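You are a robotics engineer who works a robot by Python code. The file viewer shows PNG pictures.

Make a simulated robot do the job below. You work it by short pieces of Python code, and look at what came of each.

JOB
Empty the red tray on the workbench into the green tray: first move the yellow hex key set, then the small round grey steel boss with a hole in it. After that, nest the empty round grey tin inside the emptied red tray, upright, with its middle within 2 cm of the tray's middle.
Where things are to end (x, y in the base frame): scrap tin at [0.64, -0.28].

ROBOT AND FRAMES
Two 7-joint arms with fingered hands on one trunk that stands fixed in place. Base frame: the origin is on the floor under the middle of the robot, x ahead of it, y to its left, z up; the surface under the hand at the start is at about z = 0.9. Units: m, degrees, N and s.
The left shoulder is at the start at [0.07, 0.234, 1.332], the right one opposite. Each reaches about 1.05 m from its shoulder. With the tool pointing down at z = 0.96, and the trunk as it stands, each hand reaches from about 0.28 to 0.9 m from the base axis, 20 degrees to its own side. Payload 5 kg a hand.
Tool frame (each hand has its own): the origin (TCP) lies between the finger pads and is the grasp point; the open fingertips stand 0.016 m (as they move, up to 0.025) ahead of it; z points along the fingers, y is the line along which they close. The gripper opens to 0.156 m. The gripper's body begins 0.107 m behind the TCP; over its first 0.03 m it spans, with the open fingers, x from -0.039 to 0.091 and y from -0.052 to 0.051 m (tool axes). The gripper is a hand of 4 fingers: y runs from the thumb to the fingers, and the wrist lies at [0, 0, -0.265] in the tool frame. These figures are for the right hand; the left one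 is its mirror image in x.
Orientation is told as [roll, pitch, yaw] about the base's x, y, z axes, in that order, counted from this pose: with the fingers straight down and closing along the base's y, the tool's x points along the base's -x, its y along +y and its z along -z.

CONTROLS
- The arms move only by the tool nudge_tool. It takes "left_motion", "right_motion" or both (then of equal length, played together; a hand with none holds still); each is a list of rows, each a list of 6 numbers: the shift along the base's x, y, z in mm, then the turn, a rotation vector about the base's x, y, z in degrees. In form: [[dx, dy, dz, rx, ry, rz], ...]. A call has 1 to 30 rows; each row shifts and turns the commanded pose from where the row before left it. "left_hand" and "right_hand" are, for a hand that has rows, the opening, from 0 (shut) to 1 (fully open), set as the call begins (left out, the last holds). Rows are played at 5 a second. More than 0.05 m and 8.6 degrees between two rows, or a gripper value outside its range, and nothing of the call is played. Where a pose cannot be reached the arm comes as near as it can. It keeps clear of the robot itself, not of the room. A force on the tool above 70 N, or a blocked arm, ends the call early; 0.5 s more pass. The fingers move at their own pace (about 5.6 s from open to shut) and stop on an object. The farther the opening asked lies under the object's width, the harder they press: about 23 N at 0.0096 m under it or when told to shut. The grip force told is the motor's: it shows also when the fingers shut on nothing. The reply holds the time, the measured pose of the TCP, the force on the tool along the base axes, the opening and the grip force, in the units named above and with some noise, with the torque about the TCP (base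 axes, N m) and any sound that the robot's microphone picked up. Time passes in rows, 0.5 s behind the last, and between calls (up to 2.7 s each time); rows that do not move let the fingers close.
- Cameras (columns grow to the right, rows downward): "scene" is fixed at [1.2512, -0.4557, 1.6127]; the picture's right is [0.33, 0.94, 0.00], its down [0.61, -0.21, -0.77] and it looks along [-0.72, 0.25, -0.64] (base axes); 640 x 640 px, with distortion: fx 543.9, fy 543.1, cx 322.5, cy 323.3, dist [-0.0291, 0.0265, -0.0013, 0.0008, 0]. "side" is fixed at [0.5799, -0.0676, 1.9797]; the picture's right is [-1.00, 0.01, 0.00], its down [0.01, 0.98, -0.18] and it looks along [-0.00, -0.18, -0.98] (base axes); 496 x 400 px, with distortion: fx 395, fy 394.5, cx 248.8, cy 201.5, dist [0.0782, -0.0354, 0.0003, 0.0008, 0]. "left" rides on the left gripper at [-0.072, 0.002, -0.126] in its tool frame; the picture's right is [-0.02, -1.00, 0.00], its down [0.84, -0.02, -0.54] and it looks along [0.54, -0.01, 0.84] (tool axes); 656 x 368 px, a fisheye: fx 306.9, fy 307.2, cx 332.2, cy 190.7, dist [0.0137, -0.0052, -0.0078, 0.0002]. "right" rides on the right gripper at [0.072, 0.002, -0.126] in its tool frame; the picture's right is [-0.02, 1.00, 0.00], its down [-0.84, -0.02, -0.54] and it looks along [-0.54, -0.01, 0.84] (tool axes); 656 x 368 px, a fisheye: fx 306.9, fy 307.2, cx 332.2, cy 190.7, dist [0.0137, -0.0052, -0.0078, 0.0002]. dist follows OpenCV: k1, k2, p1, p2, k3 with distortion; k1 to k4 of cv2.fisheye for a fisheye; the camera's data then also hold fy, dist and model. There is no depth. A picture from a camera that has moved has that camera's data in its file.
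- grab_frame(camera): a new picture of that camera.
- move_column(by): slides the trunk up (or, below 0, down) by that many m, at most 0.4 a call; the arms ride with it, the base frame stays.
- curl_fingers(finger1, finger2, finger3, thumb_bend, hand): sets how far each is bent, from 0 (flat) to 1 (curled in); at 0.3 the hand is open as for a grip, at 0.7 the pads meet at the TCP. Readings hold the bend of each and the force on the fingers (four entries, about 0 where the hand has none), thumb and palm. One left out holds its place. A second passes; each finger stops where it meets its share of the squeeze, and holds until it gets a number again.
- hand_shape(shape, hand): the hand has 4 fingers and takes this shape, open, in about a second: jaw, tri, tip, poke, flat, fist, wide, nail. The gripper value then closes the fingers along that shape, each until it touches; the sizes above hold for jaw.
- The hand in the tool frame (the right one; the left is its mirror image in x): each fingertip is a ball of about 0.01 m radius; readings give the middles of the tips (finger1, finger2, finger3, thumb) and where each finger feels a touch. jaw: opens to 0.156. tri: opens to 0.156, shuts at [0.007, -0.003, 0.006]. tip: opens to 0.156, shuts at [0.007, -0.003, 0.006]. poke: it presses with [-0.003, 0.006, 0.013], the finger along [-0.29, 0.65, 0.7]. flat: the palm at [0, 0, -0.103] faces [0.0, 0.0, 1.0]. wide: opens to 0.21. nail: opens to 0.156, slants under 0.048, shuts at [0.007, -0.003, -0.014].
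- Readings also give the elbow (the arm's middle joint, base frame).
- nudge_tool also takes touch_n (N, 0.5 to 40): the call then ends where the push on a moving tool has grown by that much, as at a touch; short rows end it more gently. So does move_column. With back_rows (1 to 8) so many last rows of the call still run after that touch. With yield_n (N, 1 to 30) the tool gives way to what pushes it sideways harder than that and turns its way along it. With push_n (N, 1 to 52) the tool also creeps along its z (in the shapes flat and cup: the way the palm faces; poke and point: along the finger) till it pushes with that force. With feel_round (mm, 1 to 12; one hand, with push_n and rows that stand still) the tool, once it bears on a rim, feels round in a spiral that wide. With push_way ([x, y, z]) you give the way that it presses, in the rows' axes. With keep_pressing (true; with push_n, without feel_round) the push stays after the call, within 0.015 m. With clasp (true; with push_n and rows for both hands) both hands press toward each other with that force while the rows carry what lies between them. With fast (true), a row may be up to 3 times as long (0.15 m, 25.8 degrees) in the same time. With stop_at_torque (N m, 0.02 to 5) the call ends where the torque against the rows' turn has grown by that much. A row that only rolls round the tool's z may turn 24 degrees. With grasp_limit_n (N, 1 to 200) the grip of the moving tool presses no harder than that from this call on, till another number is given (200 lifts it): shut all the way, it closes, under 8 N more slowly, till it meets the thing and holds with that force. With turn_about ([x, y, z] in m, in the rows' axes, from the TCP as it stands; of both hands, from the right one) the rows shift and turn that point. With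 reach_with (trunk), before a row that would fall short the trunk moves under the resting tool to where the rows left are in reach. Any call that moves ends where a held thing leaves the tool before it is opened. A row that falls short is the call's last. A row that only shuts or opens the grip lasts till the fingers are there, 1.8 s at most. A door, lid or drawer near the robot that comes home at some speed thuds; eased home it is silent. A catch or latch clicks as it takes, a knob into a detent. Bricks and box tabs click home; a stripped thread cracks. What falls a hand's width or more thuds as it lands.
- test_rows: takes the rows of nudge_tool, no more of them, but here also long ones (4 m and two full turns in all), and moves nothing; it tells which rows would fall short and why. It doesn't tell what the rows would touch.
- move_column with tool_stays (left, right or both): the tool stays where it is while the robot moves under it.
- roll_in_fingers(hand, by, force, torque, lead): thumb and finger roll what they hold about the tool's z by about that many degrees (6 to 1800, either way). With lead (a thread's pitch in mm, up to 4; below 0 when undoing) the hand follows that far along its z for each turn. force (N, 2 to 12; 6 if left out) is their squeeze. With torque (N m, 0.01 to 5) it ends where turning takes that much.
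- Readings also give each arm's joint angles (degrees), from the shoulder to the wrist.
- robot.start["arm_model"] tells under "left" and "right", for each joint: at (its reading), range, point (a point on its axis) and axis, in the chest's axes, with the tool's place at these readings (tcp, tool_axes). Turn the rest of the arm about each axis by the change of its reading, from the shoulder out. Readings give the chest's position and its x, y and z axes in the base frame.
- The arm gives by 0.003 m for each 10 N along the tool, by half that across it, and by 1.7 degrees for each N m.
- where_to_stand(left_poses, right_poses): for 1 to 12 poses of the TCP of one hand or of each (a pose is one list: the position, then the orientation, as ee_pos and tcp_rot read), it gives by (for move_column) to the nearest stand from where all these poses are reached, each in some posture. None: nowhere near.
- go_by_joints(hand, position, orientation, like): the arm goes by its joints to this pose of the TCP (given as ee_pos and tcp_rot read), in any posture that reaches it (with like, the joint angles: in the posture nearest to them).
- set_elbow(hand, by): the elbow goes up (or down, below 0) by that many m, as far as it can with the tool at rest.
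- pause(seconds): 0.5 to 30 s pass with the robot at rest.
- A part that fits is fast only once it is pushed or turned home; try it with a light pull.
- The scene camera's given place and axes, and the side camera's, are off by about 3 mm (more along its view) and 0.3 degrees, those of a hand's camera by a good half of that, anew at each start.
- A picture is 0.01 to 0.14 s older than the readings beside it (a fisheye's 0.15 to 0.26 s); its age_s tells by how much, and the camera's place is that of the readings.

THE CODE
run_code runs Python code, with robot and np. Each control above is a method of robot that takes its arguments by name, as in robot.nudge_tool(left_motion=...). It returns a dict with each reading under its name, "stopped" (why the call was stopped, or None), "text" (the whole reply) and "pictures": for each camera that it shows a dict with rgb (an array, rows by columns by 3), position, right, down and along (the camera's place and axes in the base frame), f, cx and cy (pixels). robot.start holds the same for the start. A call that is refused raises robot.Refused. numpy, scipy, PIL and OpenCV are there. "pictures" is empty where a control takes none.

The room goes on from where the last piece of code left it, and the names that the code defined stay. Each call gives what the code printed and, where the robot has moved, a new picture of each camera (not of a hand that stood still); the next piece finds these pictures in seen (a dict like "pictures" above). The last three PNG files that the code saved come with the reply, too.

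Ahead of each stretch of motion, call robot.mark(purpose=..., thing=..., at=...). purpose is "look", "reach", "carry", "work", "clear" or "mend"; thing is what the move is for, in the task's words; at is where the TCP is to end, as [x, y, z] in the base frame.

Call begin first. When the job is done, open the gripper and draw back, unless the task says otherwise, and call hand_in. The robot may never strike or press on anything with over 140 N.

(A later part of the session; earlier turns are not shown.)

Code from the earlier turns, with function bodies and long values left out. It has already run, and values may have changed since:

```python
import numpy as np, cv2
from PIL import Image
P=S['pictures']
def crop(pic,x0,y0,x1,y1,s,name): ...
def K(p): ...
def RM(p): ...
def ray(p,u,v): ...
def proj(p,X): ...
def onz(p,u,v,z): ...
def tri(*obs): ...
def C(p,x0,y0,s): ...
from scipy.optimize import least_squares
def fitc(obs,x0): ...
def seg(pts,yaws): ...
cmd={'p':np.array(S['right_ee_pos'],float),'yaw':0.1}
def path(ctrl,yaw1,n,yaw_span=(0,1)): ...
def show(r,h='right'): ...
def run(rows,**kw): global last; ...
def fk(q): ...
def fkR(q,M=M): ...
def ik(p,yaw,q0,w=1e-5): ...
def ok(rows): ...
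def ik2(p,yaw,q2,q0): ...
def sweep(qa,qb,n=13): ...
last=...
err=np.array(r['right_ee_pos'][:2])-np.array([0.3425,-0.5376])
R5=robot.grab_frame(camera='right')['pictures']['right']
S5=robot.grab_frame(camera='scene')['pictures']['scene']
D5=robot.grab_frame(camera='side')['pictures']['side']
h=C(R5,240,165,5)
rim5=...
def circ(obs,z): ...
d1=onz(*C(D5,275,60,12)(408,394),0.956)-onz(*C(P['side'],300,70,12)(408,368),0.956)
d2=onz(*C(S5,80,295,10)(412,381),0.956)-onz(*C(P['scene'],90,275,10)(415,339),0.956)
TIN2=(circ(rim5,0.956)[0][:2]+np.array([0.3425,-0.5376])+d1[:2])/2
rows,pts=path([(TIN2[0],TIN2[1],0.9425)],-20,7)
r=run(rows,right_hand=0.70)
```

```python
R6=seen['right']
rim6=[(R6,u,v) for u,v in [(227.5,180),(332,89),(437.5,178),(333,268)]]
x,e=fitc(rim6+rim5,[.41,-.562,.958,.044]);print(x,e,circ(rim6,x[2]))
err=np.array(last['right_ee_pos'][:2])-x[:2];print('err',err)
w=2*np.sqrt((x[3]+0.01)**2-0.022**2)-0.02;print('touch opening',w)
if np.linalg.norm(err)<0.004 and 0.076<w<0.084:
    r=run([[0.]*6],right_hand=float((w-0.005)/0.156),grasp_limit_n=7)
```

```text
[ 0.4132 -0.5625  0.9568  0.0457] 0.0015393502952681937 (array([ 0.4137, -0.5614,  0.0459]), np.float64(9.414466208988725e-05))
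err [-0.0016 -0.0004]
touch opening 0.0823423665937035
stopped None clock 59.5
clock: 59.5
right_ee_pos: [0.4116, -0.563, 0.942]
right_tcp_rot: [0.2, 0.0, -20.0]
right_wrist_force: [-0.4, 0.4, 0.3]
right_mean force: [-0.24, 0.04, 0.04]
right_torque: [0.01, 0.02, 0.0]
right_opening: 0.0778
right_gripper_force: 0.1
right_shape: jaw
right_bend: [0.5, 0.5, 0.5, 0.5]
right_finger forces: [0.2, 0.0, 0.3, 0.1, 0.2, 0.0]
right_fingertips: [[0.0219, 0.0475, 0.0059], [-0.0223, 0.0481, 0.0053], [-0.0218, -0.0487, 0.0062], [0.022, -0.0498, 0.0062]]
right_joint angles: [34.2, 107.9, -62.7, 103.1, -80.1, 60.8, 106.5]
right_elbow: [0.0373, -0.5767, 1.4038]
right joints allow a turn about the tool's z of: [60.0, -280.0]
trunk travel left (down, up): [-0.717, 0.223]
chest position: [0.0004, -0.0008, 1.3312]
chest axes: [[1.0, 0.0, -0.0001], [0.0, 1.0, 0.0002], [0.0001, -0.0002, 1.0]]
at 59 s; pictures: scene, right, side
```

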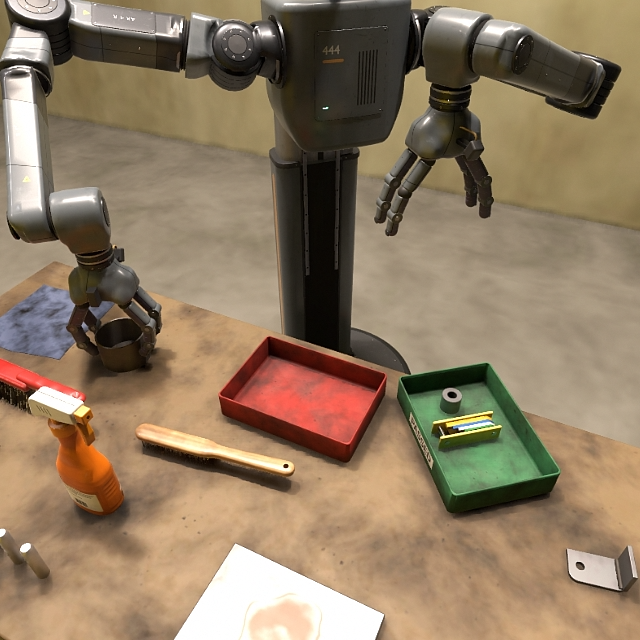

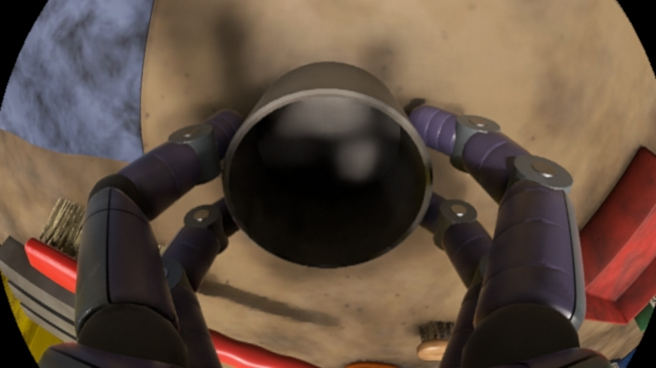

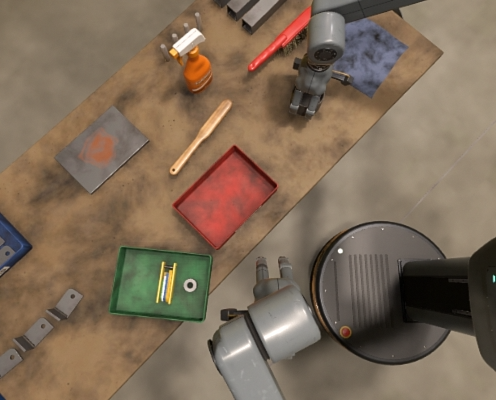

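```python
r=run([[0.]*6]*2,right_hand=0.0728/0.156,grasp_limit_n=7)
```

```text
stopped None clock 60.6
clock: 60.6
right_ee_pos: [0.4117, -0.563, 0.9421]
right_tcp_rot: [0.2, -0.1, -20.0]
right_wrist_force: [-0.6, -0.2, -1.6]
right_mean force: [-0.28, -0.04, 0.09]
right_torque: [0.03, 0.0, -0.03]
right_opening: 0.0746
right_gripper_force: 3.8
right_shape: jaw
right_bend: [0.51, 0.51, 0.51, 0.51]
right_finger forces: [2.5, 2.7, 2.7, 0.1, 2.6, 0.1]
right_fingertips: [[0.0222, 0.047, 0.0061], [-0.0223, 0.0453, 0.0062], [-0.0224, -0.0465, 0.0059], [0.0222, -0.0469, 0.006]]
right_touch: [[0.0183, 0.0404, 0.0058], [-0.0189, 0.0387, 0.0056], [-0.0181, -0.0397, 0.0053], [0.0189, -0.0394, 0.006]]
right_joint angles: [34.2, 108.0, -62.7, 103.1, -80.0, 60.7, 106.5]
right_elbow: [0.0373, -0.5767, 1.4038]
right joints allow a turn about the tool's z of: [60.0, -280.0]
trunk travel left (down, up): [-0.717, 0.223]
chest position: [0.0004, -0.0008, 1.3312]
chest axes: [[1.0, 0.0, -0.0001], [0.0, 1.0, 0.0002], [0.0001, -0.0002, 1.0]]
at 61 s; pictures: scene, right, side
```

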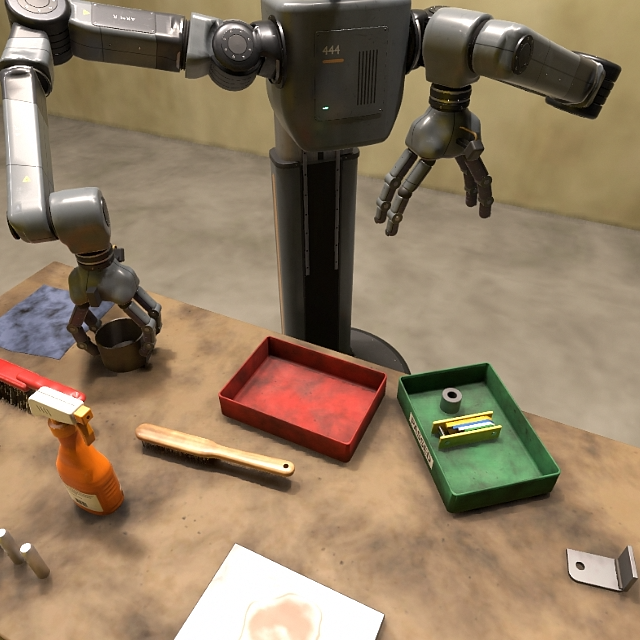

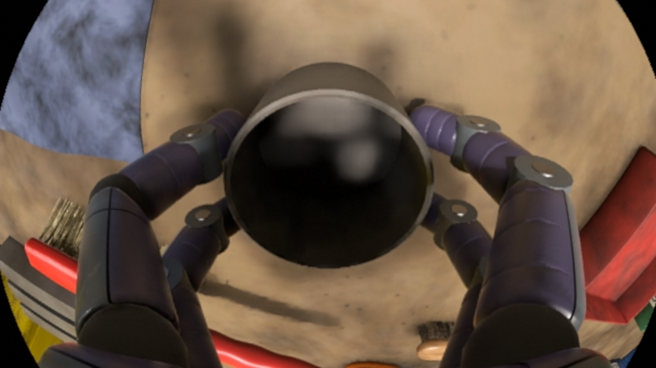

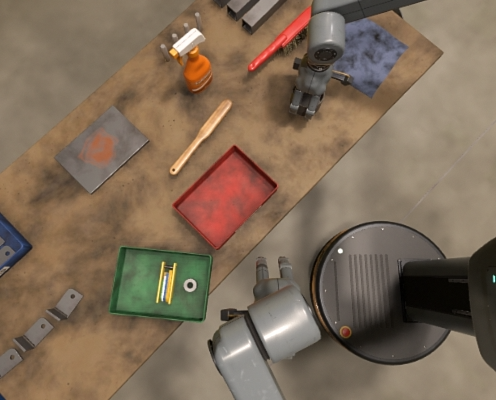

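```python
R7=seen['right']
robot.mark(purpose='carry',thing='empty round grey tin',at=[0.641,-0.278,0.946])
r=run([[0,0,d,0,0,0] for d in (2,4,6,6)])
R8=robot.grab_frame(camera='right')['pictures']['right']
im=np.concatenate([R7['rgb'][50:290,200:460],R8['rgb'][50:290,200:460]],1);Image.fromarray(im).resize((1560,720),Image.BICUBIC).save('a.png')
```

```text
stopped None clock 61.9
clock: 61.9
right_ee_pos: [0.4109, -0.5625, 0.9588]
right_tcp_rot: [0.1, -0.1, -20.0]
right_wrist_force: [-0.1, 0.5, -0.3]
right_torque: [-0.03, 0.0, -0.01]
right_opening: 0.0745
right_gripper_force: 3.7
right_shape: jaw
right_bend: [0.51, 0.51, 0.51, 0.51]
right_finger forces: [2.9, 2.8, 3.3, 0.0, 2.5, 0.0]
right_fingertips: [[0.0222, 0.047, 0.0061], [-0.0223, 0.0453, 0.0062], [-0.0224, -0.0465, 0.0059], [0.0222, -0.0469, 0.006]]
right_touch: [[0.0177, 0.0398, 0.0054], [-0.0185, 0.039, 0.0056], [-0.019, -0.0403, 0.0061], [0.0199, -0.0402, 0.006]]
right_joint angles: [34.8, 109.5, -61.6, 104.0, -79.1, 62.2, 106.3]
right_elbow: [0.0334, -0.5736, 1.411]
right joints allow a turn about the tool's z of: [60.0, -270.0]
trunk travel left (down, up): [-0.717, 0.223]
chest position: [0.0004, -0.0008, 1.3311]
chest axes: [[1.0, 0.0, -0.0001], [0.0, 1.0, 0.0002], [0.0001, -0.0002, 1.0]]
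at 62 s; pictures: scene, right, side, a.png
```

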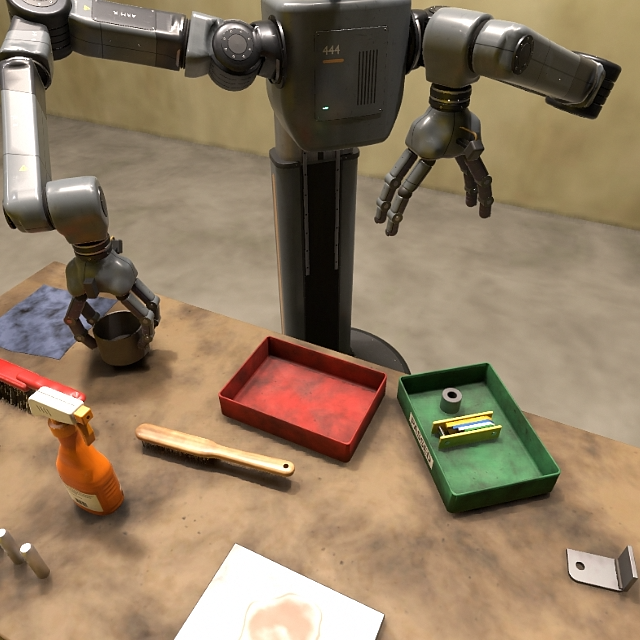

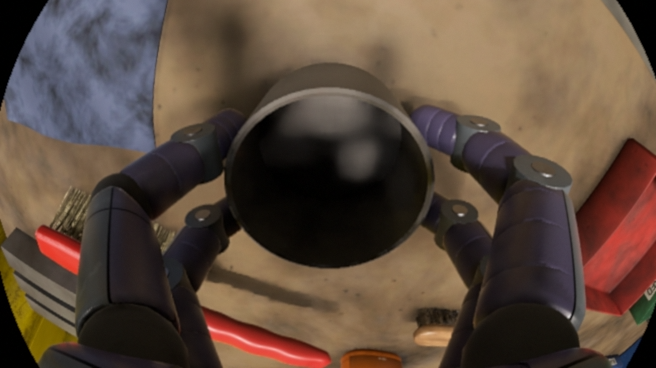

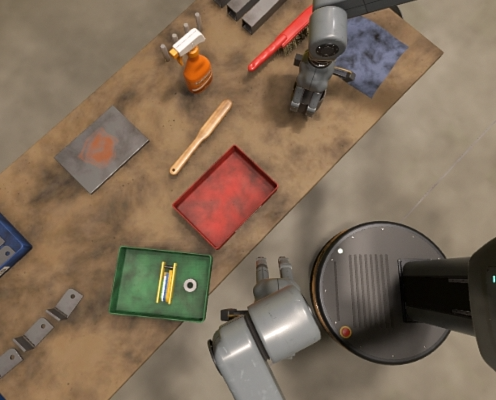

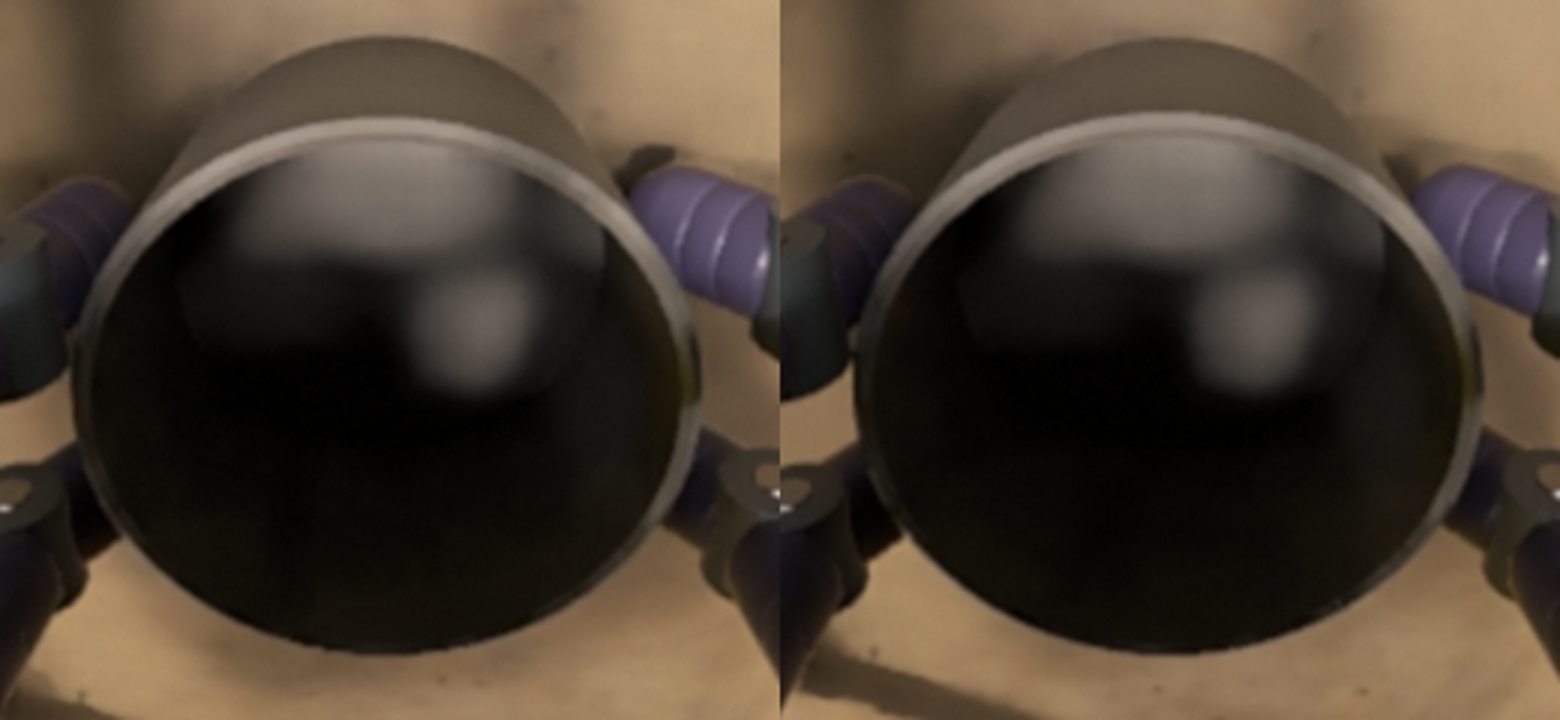

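```python
T3=(0.641,-0.2775);p=cmd['p']
rows,pts=path([(p[0]+.005,p[1]+.005,1.04),(0.52,-0.43,1.025),T3+(1.035,),T3+(1.035,),T3+(0.958,)],-20,22)
print(pts.round(3))
t=robot.test_rows(right_motion=rows+[[0,0,-16,0,0,0],[0,0,150,0,0,0]])['text'];print(t)
if t.startswith('every'): r=run(rows)
```

```text
[[ 0.412 -0.563  0.96 ]
 [ 0.412 -0.562  0.965]
 [ 0.414 -0.56   0.974]
 [ 0.418 -0.555  0.984]
 [ 0.426 -0.546  0.994]
 [ 0.436 -0.533  1.003]
 [ 0.449 -0.518  1.01 ]
 [ 0.464 -0.499  1.016]
 [ 0.48  -0.479  1.02 ]
 [ 0.497 -0.458  1.023]
 [ 0.515 -0.435  1.025]
 [ 0.533 -0.412  1.027]
 [ 0.552 -0.39   1.028]
 [ 0.57  -0.367  1.028]
 [ 0.587 -0.345  1.027]
 [ 0.603 -0.325  1.025]
 [ 0.618 -0.306  1.021]
 [ 0.63  -0.291  1.013]
 [ 0.638 -0.281  0.999]
 [ 0.64  -0.278  0.984]
 [ 0.641 -0.278  0.971]
 [ 0.641 -0.278  0.963]
 [ 0.641 -0.278  0.958]]
every row is in reach
right fingertips at the last pose, as now bent (base frame): [[0.635, -0.226, 1.083], [0.676, -0.242, 1.083], [0.645, -0.329, 1.083], [0.604, -0.314, 1.083]]
stopped None clock 66.6
clock: 66.6
right_ee_pos: [0.6402, -0.2785, 0.9562]
right_tcp_rot: [0.2, 0.0, -20.0]
right_wrist_force: [-0.3, 0.6, -0.8]
right_torque: [0.01, -0.02, 0.0]
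right_opening: 0.0746
right_gripper_force: 3.8
right_shape: jaw
right_bend: [0.51, 0.51, 0.51, 0.51]
right_finger forces: [2.7, 2.7, 2.4, 0.0, 2.8, 0.0]
right_fingertips: [[0.0222, 0.047, 0.0061], [-0.0223, 0.0453, 0.0062], [-0.0224, -0.0465, 0.0059], [0.0224, -0.047, 0.0068]]
right_touch: [[0.0179, 0.0405, 0.0062], [-0.0189, 0.0388, 0.0062], [-0.0184, -0.04, 0.0064], [0.019, -0.0398, 0.0075]]
right_joint angles: [51.1, 50.6, -50.1, 84.8, -114.1, 95.1, 134.6]
right_elbow: [0.2712, -0.49, 1.1962]
right joints allow a turn about the tool's z of: [40.0, -310.0]
trunk travel left (down, up): [-0.717, 0.223]
chest position: [0.0006, -0.0008, 1.3314]
chest axes: [[1.0, 0.0, -0.0003], [0.0, 1.0, 0.0002], [0.0003, -0.0002, 1.0]]
at 67 s; pictures: scene, right, side
```

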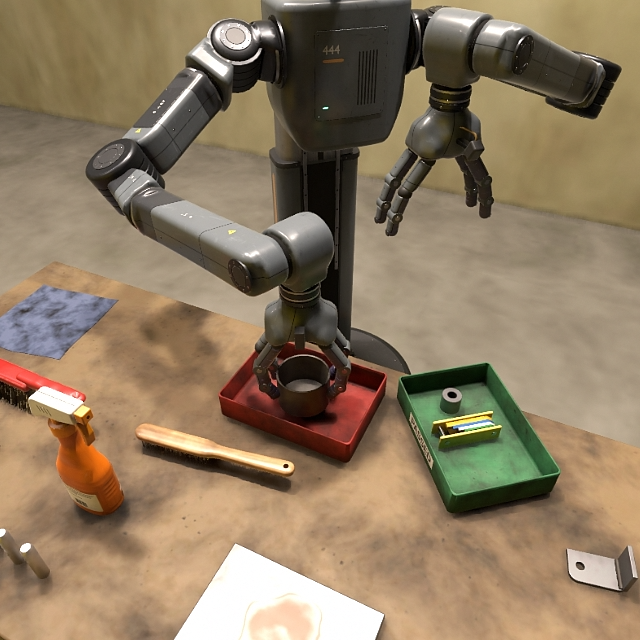

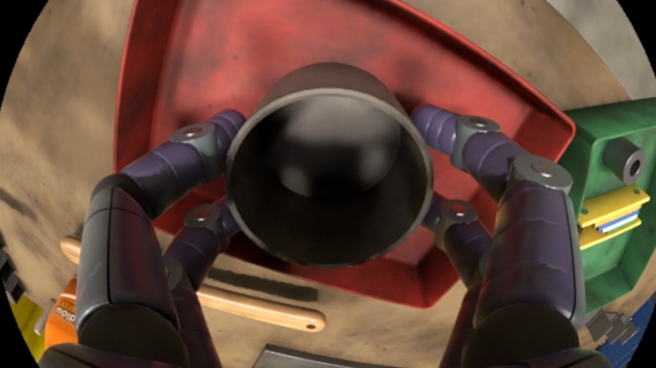

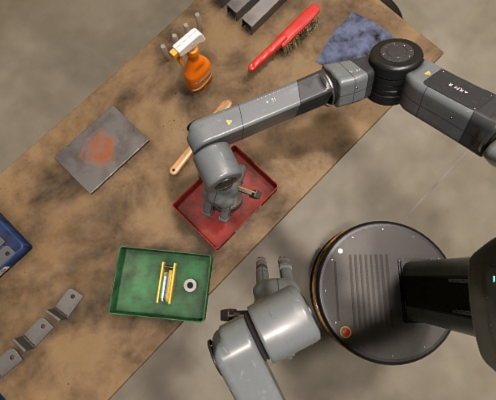

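```python
r=run([[0,0,-d,0,0,0] for d in (3,3,2,2,1.5,1.5,1.5,1.5)],touch_n=2.5)
```

```text
stopped stopped in row 7 (right hand): the force on the tool changed by as much as was asked; the commanded pose now lies on the row's line, as far along as the tool got clock 68.5
clock: 68.5
right_ee_pos: [0.6407, -0.2775, 0.9447]
right_tcp_rot: [0.2, 0.0, -20.0]
right_wrist_force: [-0.2, -0.3, 1.1]
right_torque: [0.03, 0.04, 0.02]
right_opening: 0.0746
right_gripper_force: 3.7
right_shape: jaw
right_bend: [0.51, 0.51, 0.51, 0.51]
right_finger forces: [2.6, 2.7, 2.4, 0.1, 2.8, 0.0]
right_fingertips: [[0.0222, 0.047, 0.0061], [-0.0223, 0.0453, 0.0062], [-0.0224, -0.0465, 0.0059], [0.0224, -0.047, 0.0068]]
right_touch: [[0.0176, 0.0399, 0.0063], [-0.0189, 0.039, 0.0064], [-0.0173, -0.0391, 0.0062], [0.019, -0.0396, 0.0066]]
right_joint angles: [50.4, 50.4, -50.4, 84.3, -114.5, 94.0, 134.4]
right_elbow: [0.2702, -0.4902, 1.1942]
right joints allow a turn about the tool's z of: [40.0, -310.0]
trunk travel left (down, up): [-0.717, 0.223]
chest position: [0.0003, -0.0006, 1.3314]
chest axes: [[1.0, 0.0, -0.0001], [0.0, 1.0, 0.0001], [0.0001, -0.0001, 1.0]]
stopped in row 7 (right hand): the force on the tool changed by as much as was asked; the commanded pose now lies on the row's line, as far along as the tool got
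at 68 s; pictures: scene, right, side
```

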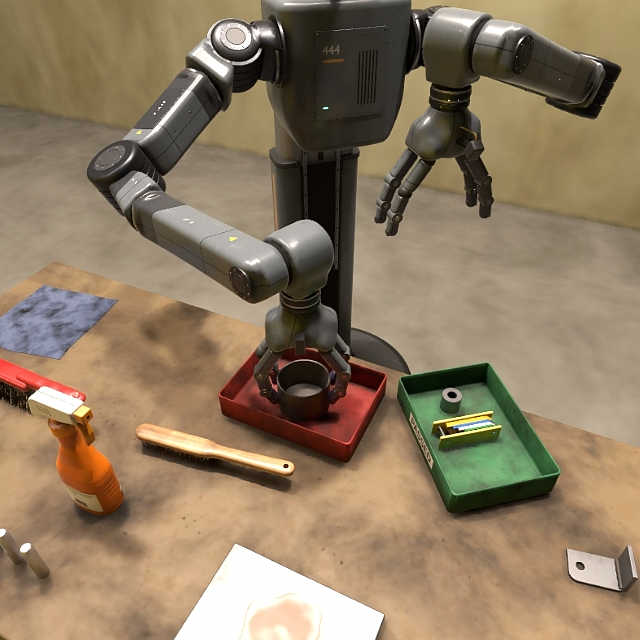

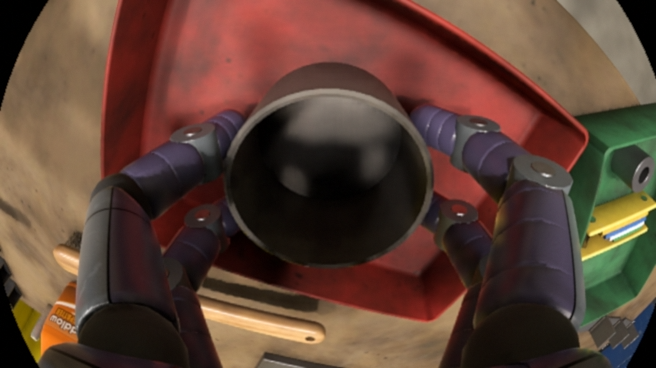

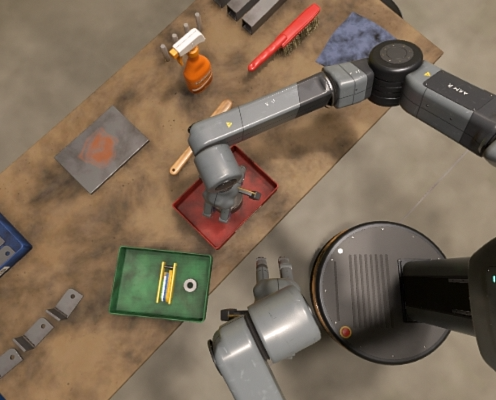

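```python
robot.mark(purpose='clear',thing='empty round grey tin',at=[0.53,-0.38,1.13])
r=robot.nudge_tool(right_motion=[[0.]*6],right_hand=0.64);print(r['right_opening'],r['stopped'],r['right_finger forces'])
assert max(r['right_finger forces'])<1
p=cmd['p']
rows,pts=path([(p[0],p[1],1.03),(p[0],p[1],1.10),(0.53,-0.38,1.13)],cmd['yaw'],10)
t=robot.test_rows(right_motion=rows)['text'];print(t)
if t.startswith('every'): r=run(rows,right_hand=1.0)
D=seen['side'];Sc=seen['scene']
crop(D,160,135,290,260,8,'a.png');crop(Sc,200,310,580,530,4,'b.png')
Image.fromarray(np.concatenate([P['side']['rgb'],D['rgb'],np.clip(np.abs(P['side']['rgb'].astype(int)-D['rgb'])*3,0,255).astype(np.uint8)],1)).save('c.png')
```

```text
0.0977 None [0.0, 0.1, 0.1, 0.0, 0.0, 0.0]
every row is in reach
right fingertips at the last pose, as now bent (base frame): [[0.529, -0.317, 1.124], [0.57, -0.332, 1.124], [0.53, -0.443, 1.124], [0.489, -0.428, 1.123]]
stopped None clock 72.1
clock: 72.1
right_ee_pos: [0.5306, -0.3804, 1.1299]
right_tcp_rot: [0.2, 0.0, -19.9]
right_wrist_force: [0.9, 0.2, -0.4]
right_torque: [0.0, 0.02, 0.02]
right_opening: 0.1541
right_gripper_force: 0.1
right_shape: jaw
right_bend: [0.3, 0.3, 0.3, 0.31]
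right_finger forces: [0.0, 0.0, 0.0, 0.1, 0.1, 0.0]
right_fingertips: [[0.0223, 0.0869, 0.006], [-0.0225, 0.0867, 0.0056], [-0.0214, -0.0882, 0.0064], [0.0216, -0.0884, 0.0062]]
right_joint angles: [50.9, 76.6, -38.1, 103.9, -95.1, 104.8, 132.7]
right_elbow: [0.1668, -0.5691, 1.2869]
right joints allow a turn about the tool's z of: [40.0, -300.0]
trunk travel left (down, up): [-0.717, 0.223]
chest position: [0.0005, -0.0007, 1.3314]
chest axes: [[1.0, 0.0001, -0.0002], [-0.0001, 1.0, 0.0001], [0.0002, -0.0001, 1.0]]
at 72 s; pictures: scene, right, side, a.png, b.png, c.png
```

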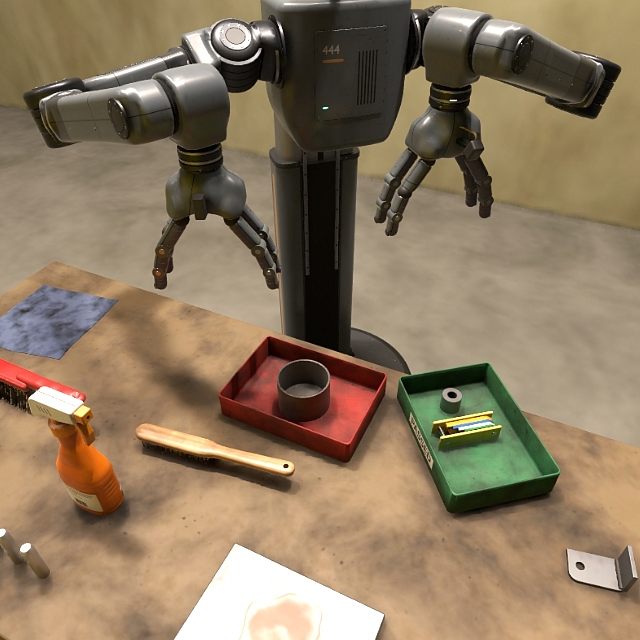

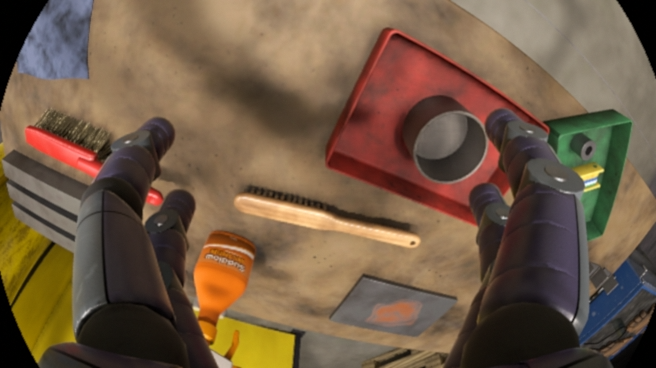

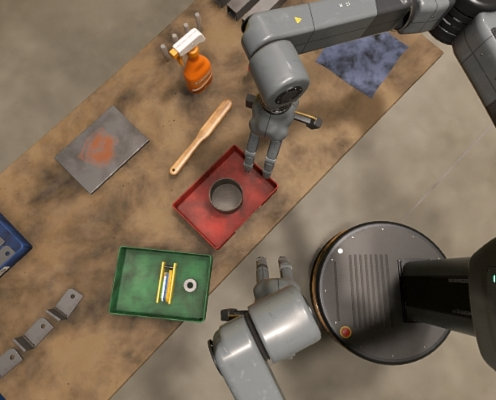

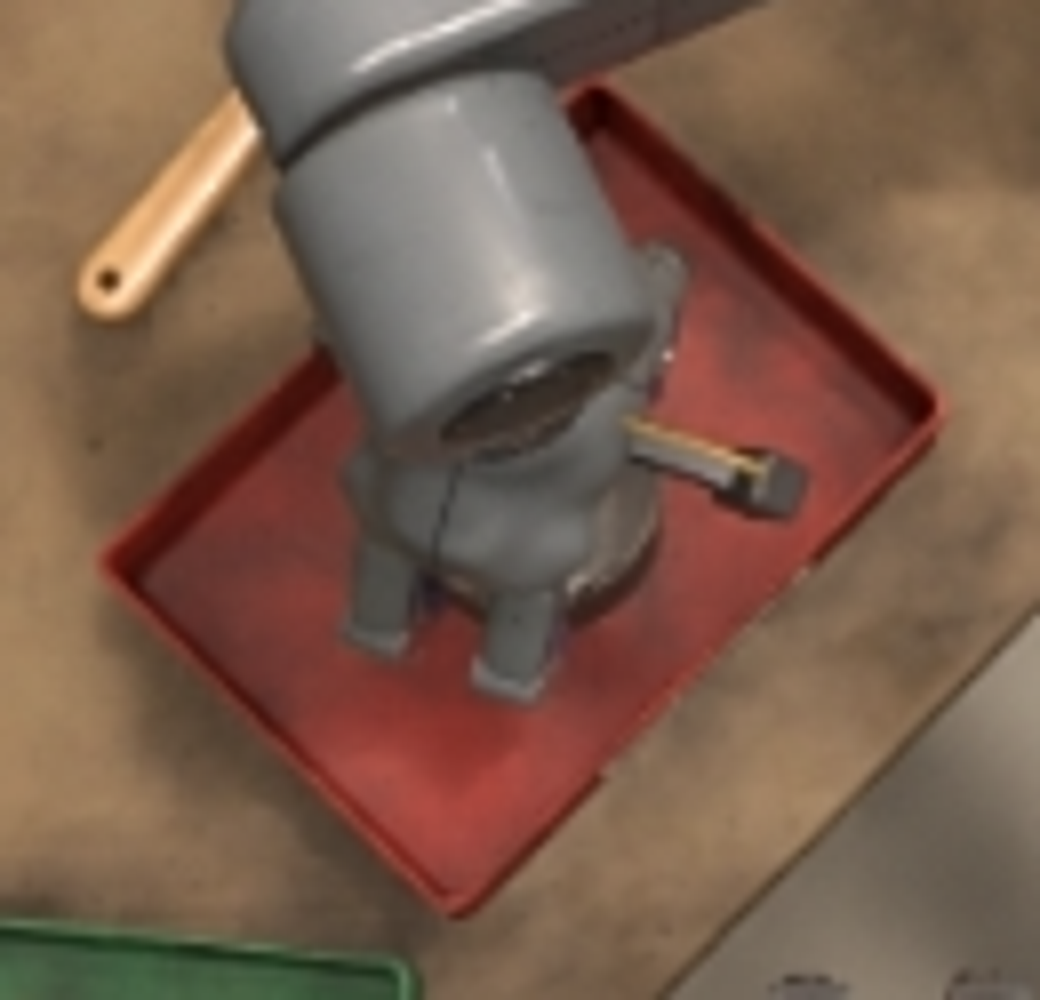

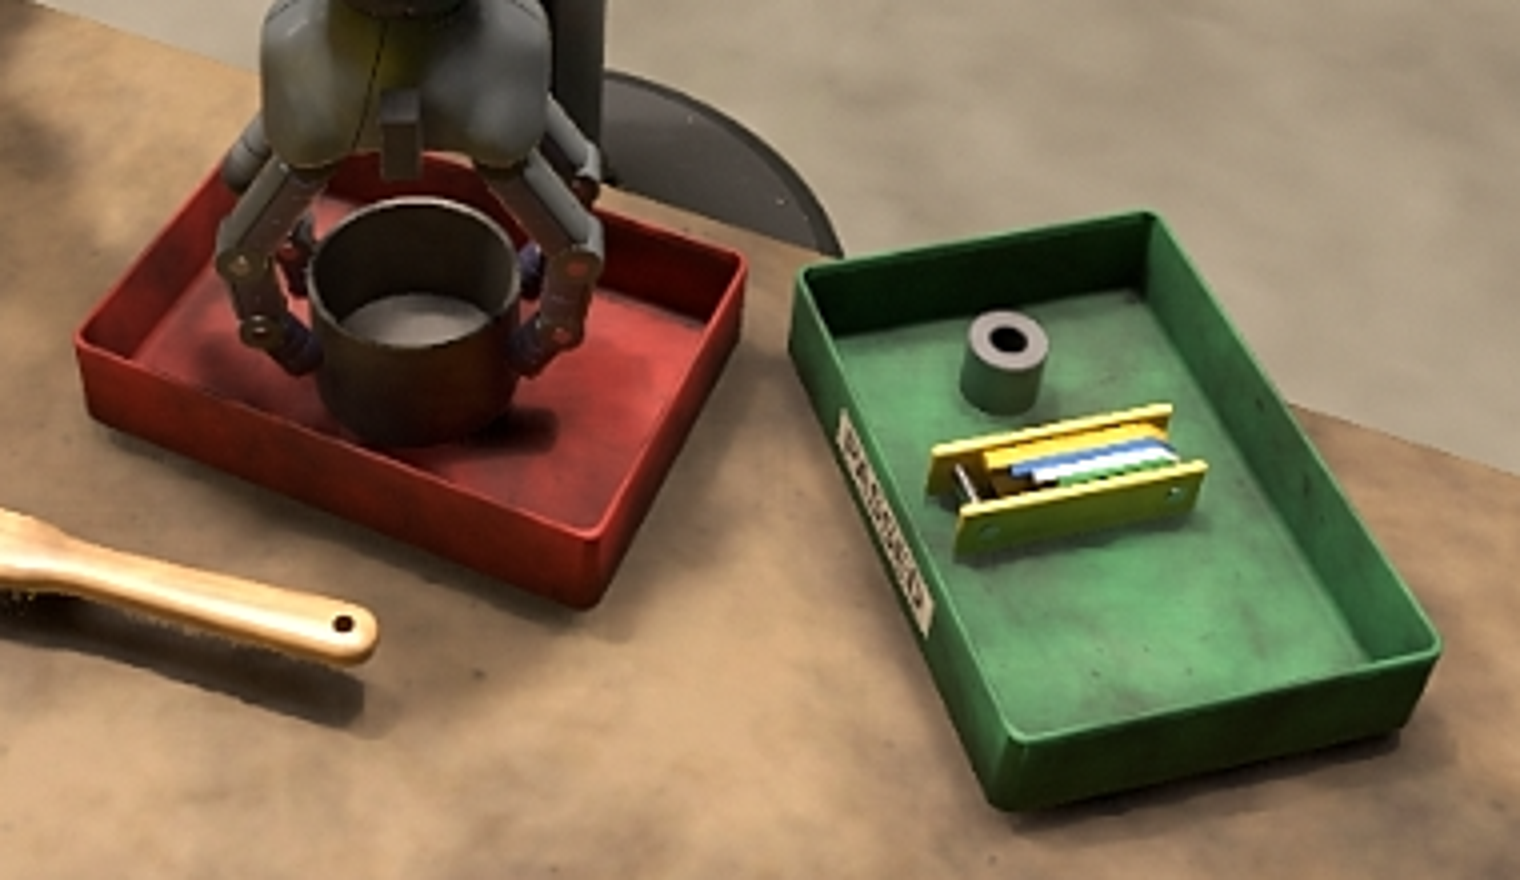

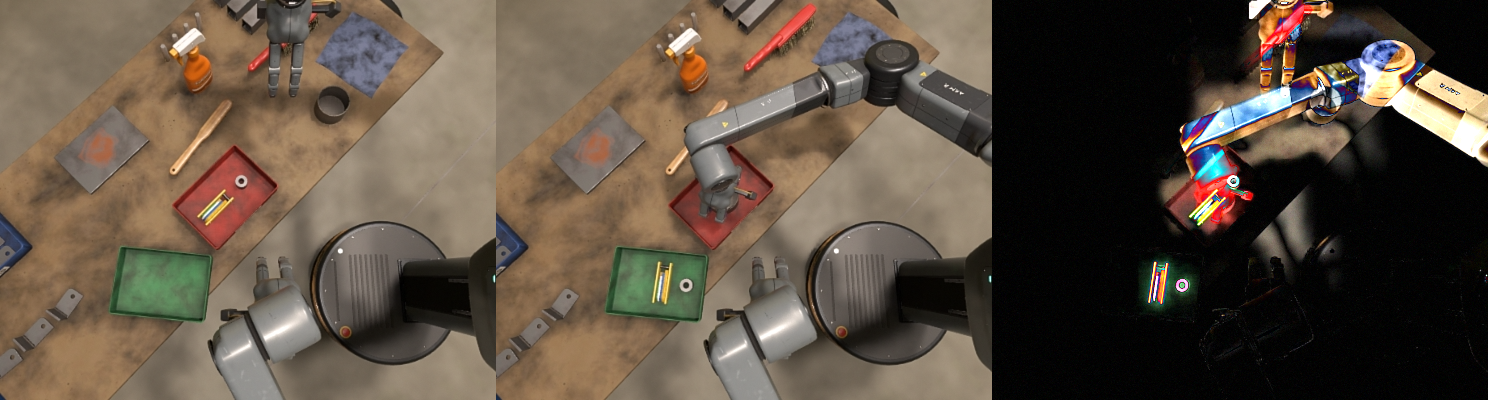

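```python
D=seen['side'];Sc=seen['scene']
X,res=tri((D,226,194.5),(Sc,303.7,377.5),(seen['right'],450,145.5));print(X,res,'off tray middle',np.linalg.norm(X[:2]-[0.641,-0.277]))
im=np.array(Image.fromarray(D['rgb'][135:260,160:290]).resize((1040,1000),Image.BICUBIC))
th=np.linspace(0,2*np.pi,24,endpoint=False)
for u,v in proj(D,np.c_[0.641+.044*np.cos(th),-0.277+.044*np.sin(th),np.full(24,0.959)]): cv2.circle(im,(int((u-160+.5)*8),int((v-135+.5)*8)),3,(0,255,255),-1)
Image.fromarray(im).save('a.png')
Image.fromarray(np.concatenate([P['scene']['rgb'],Sc['rgb']],1)).save('b.png')
```

```text
[ 0.6365 -0.2771  0.9552] [0.0011, 0.002, 0.0023] off tray middle 0.004501110973970819
at 72 s; pictures: a.png, b.png
```

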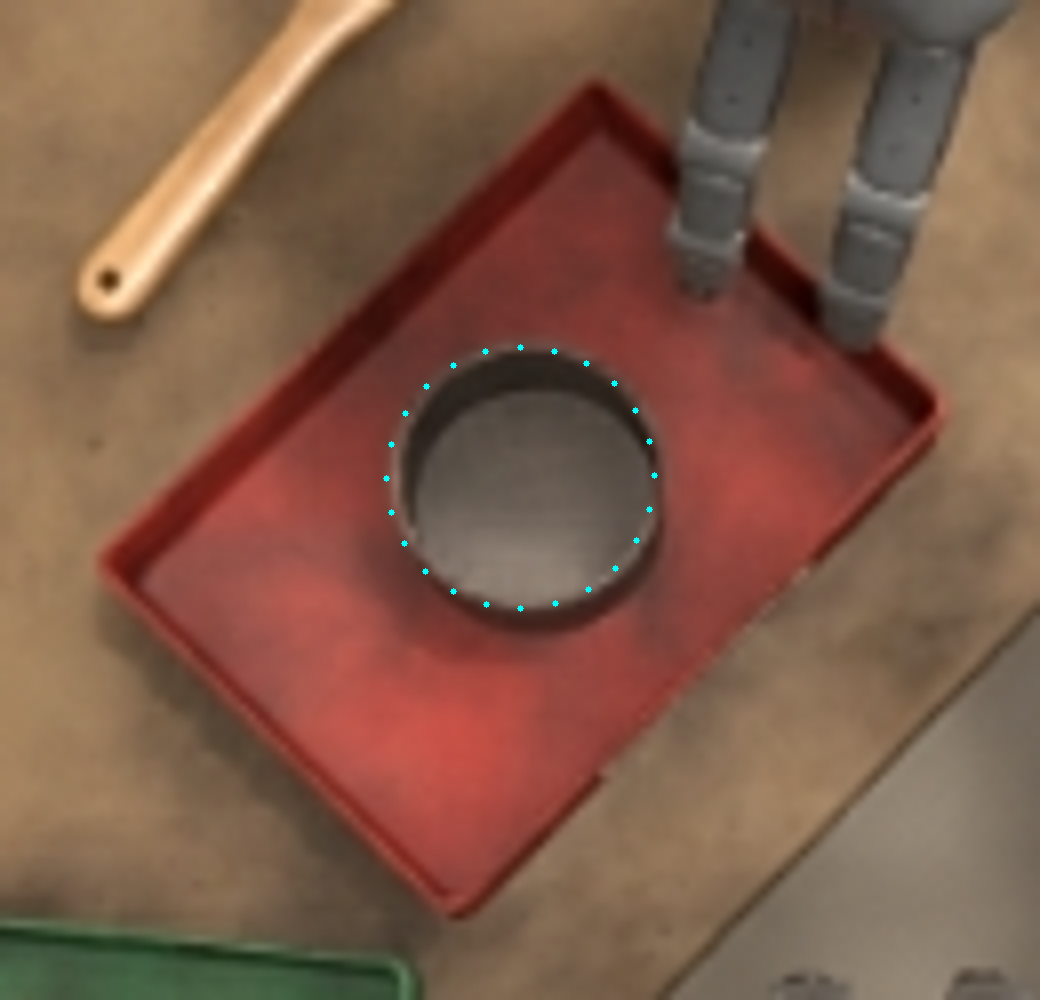

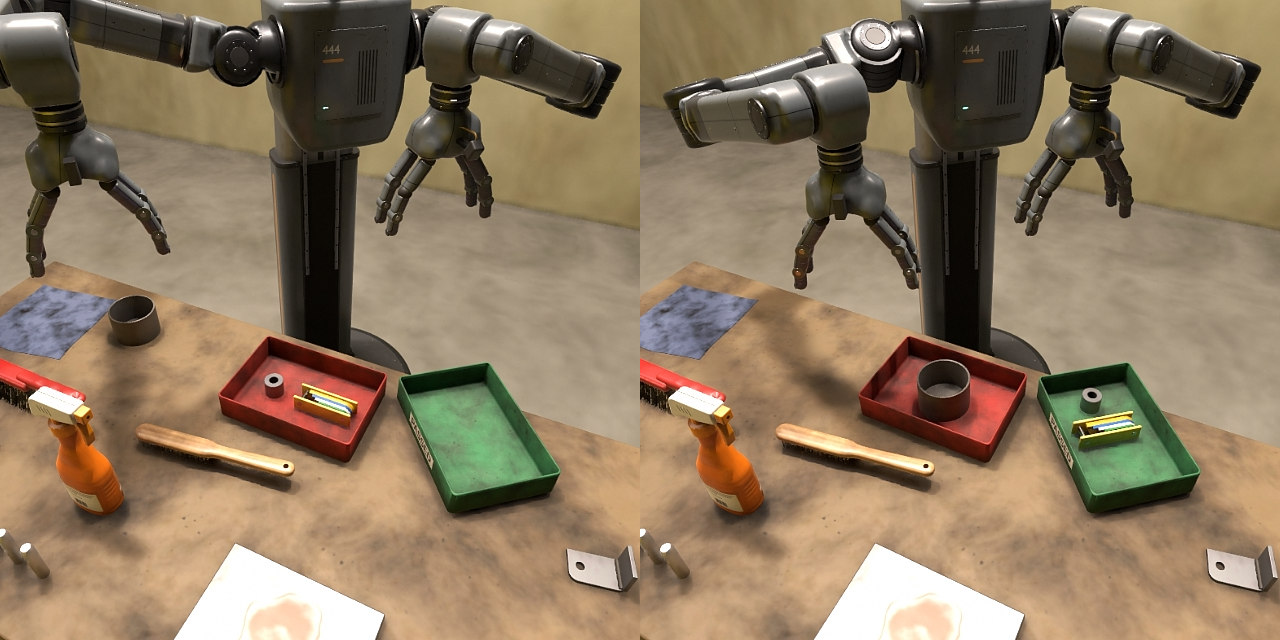

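Request:
hand_in()

```text
Handed in.
```

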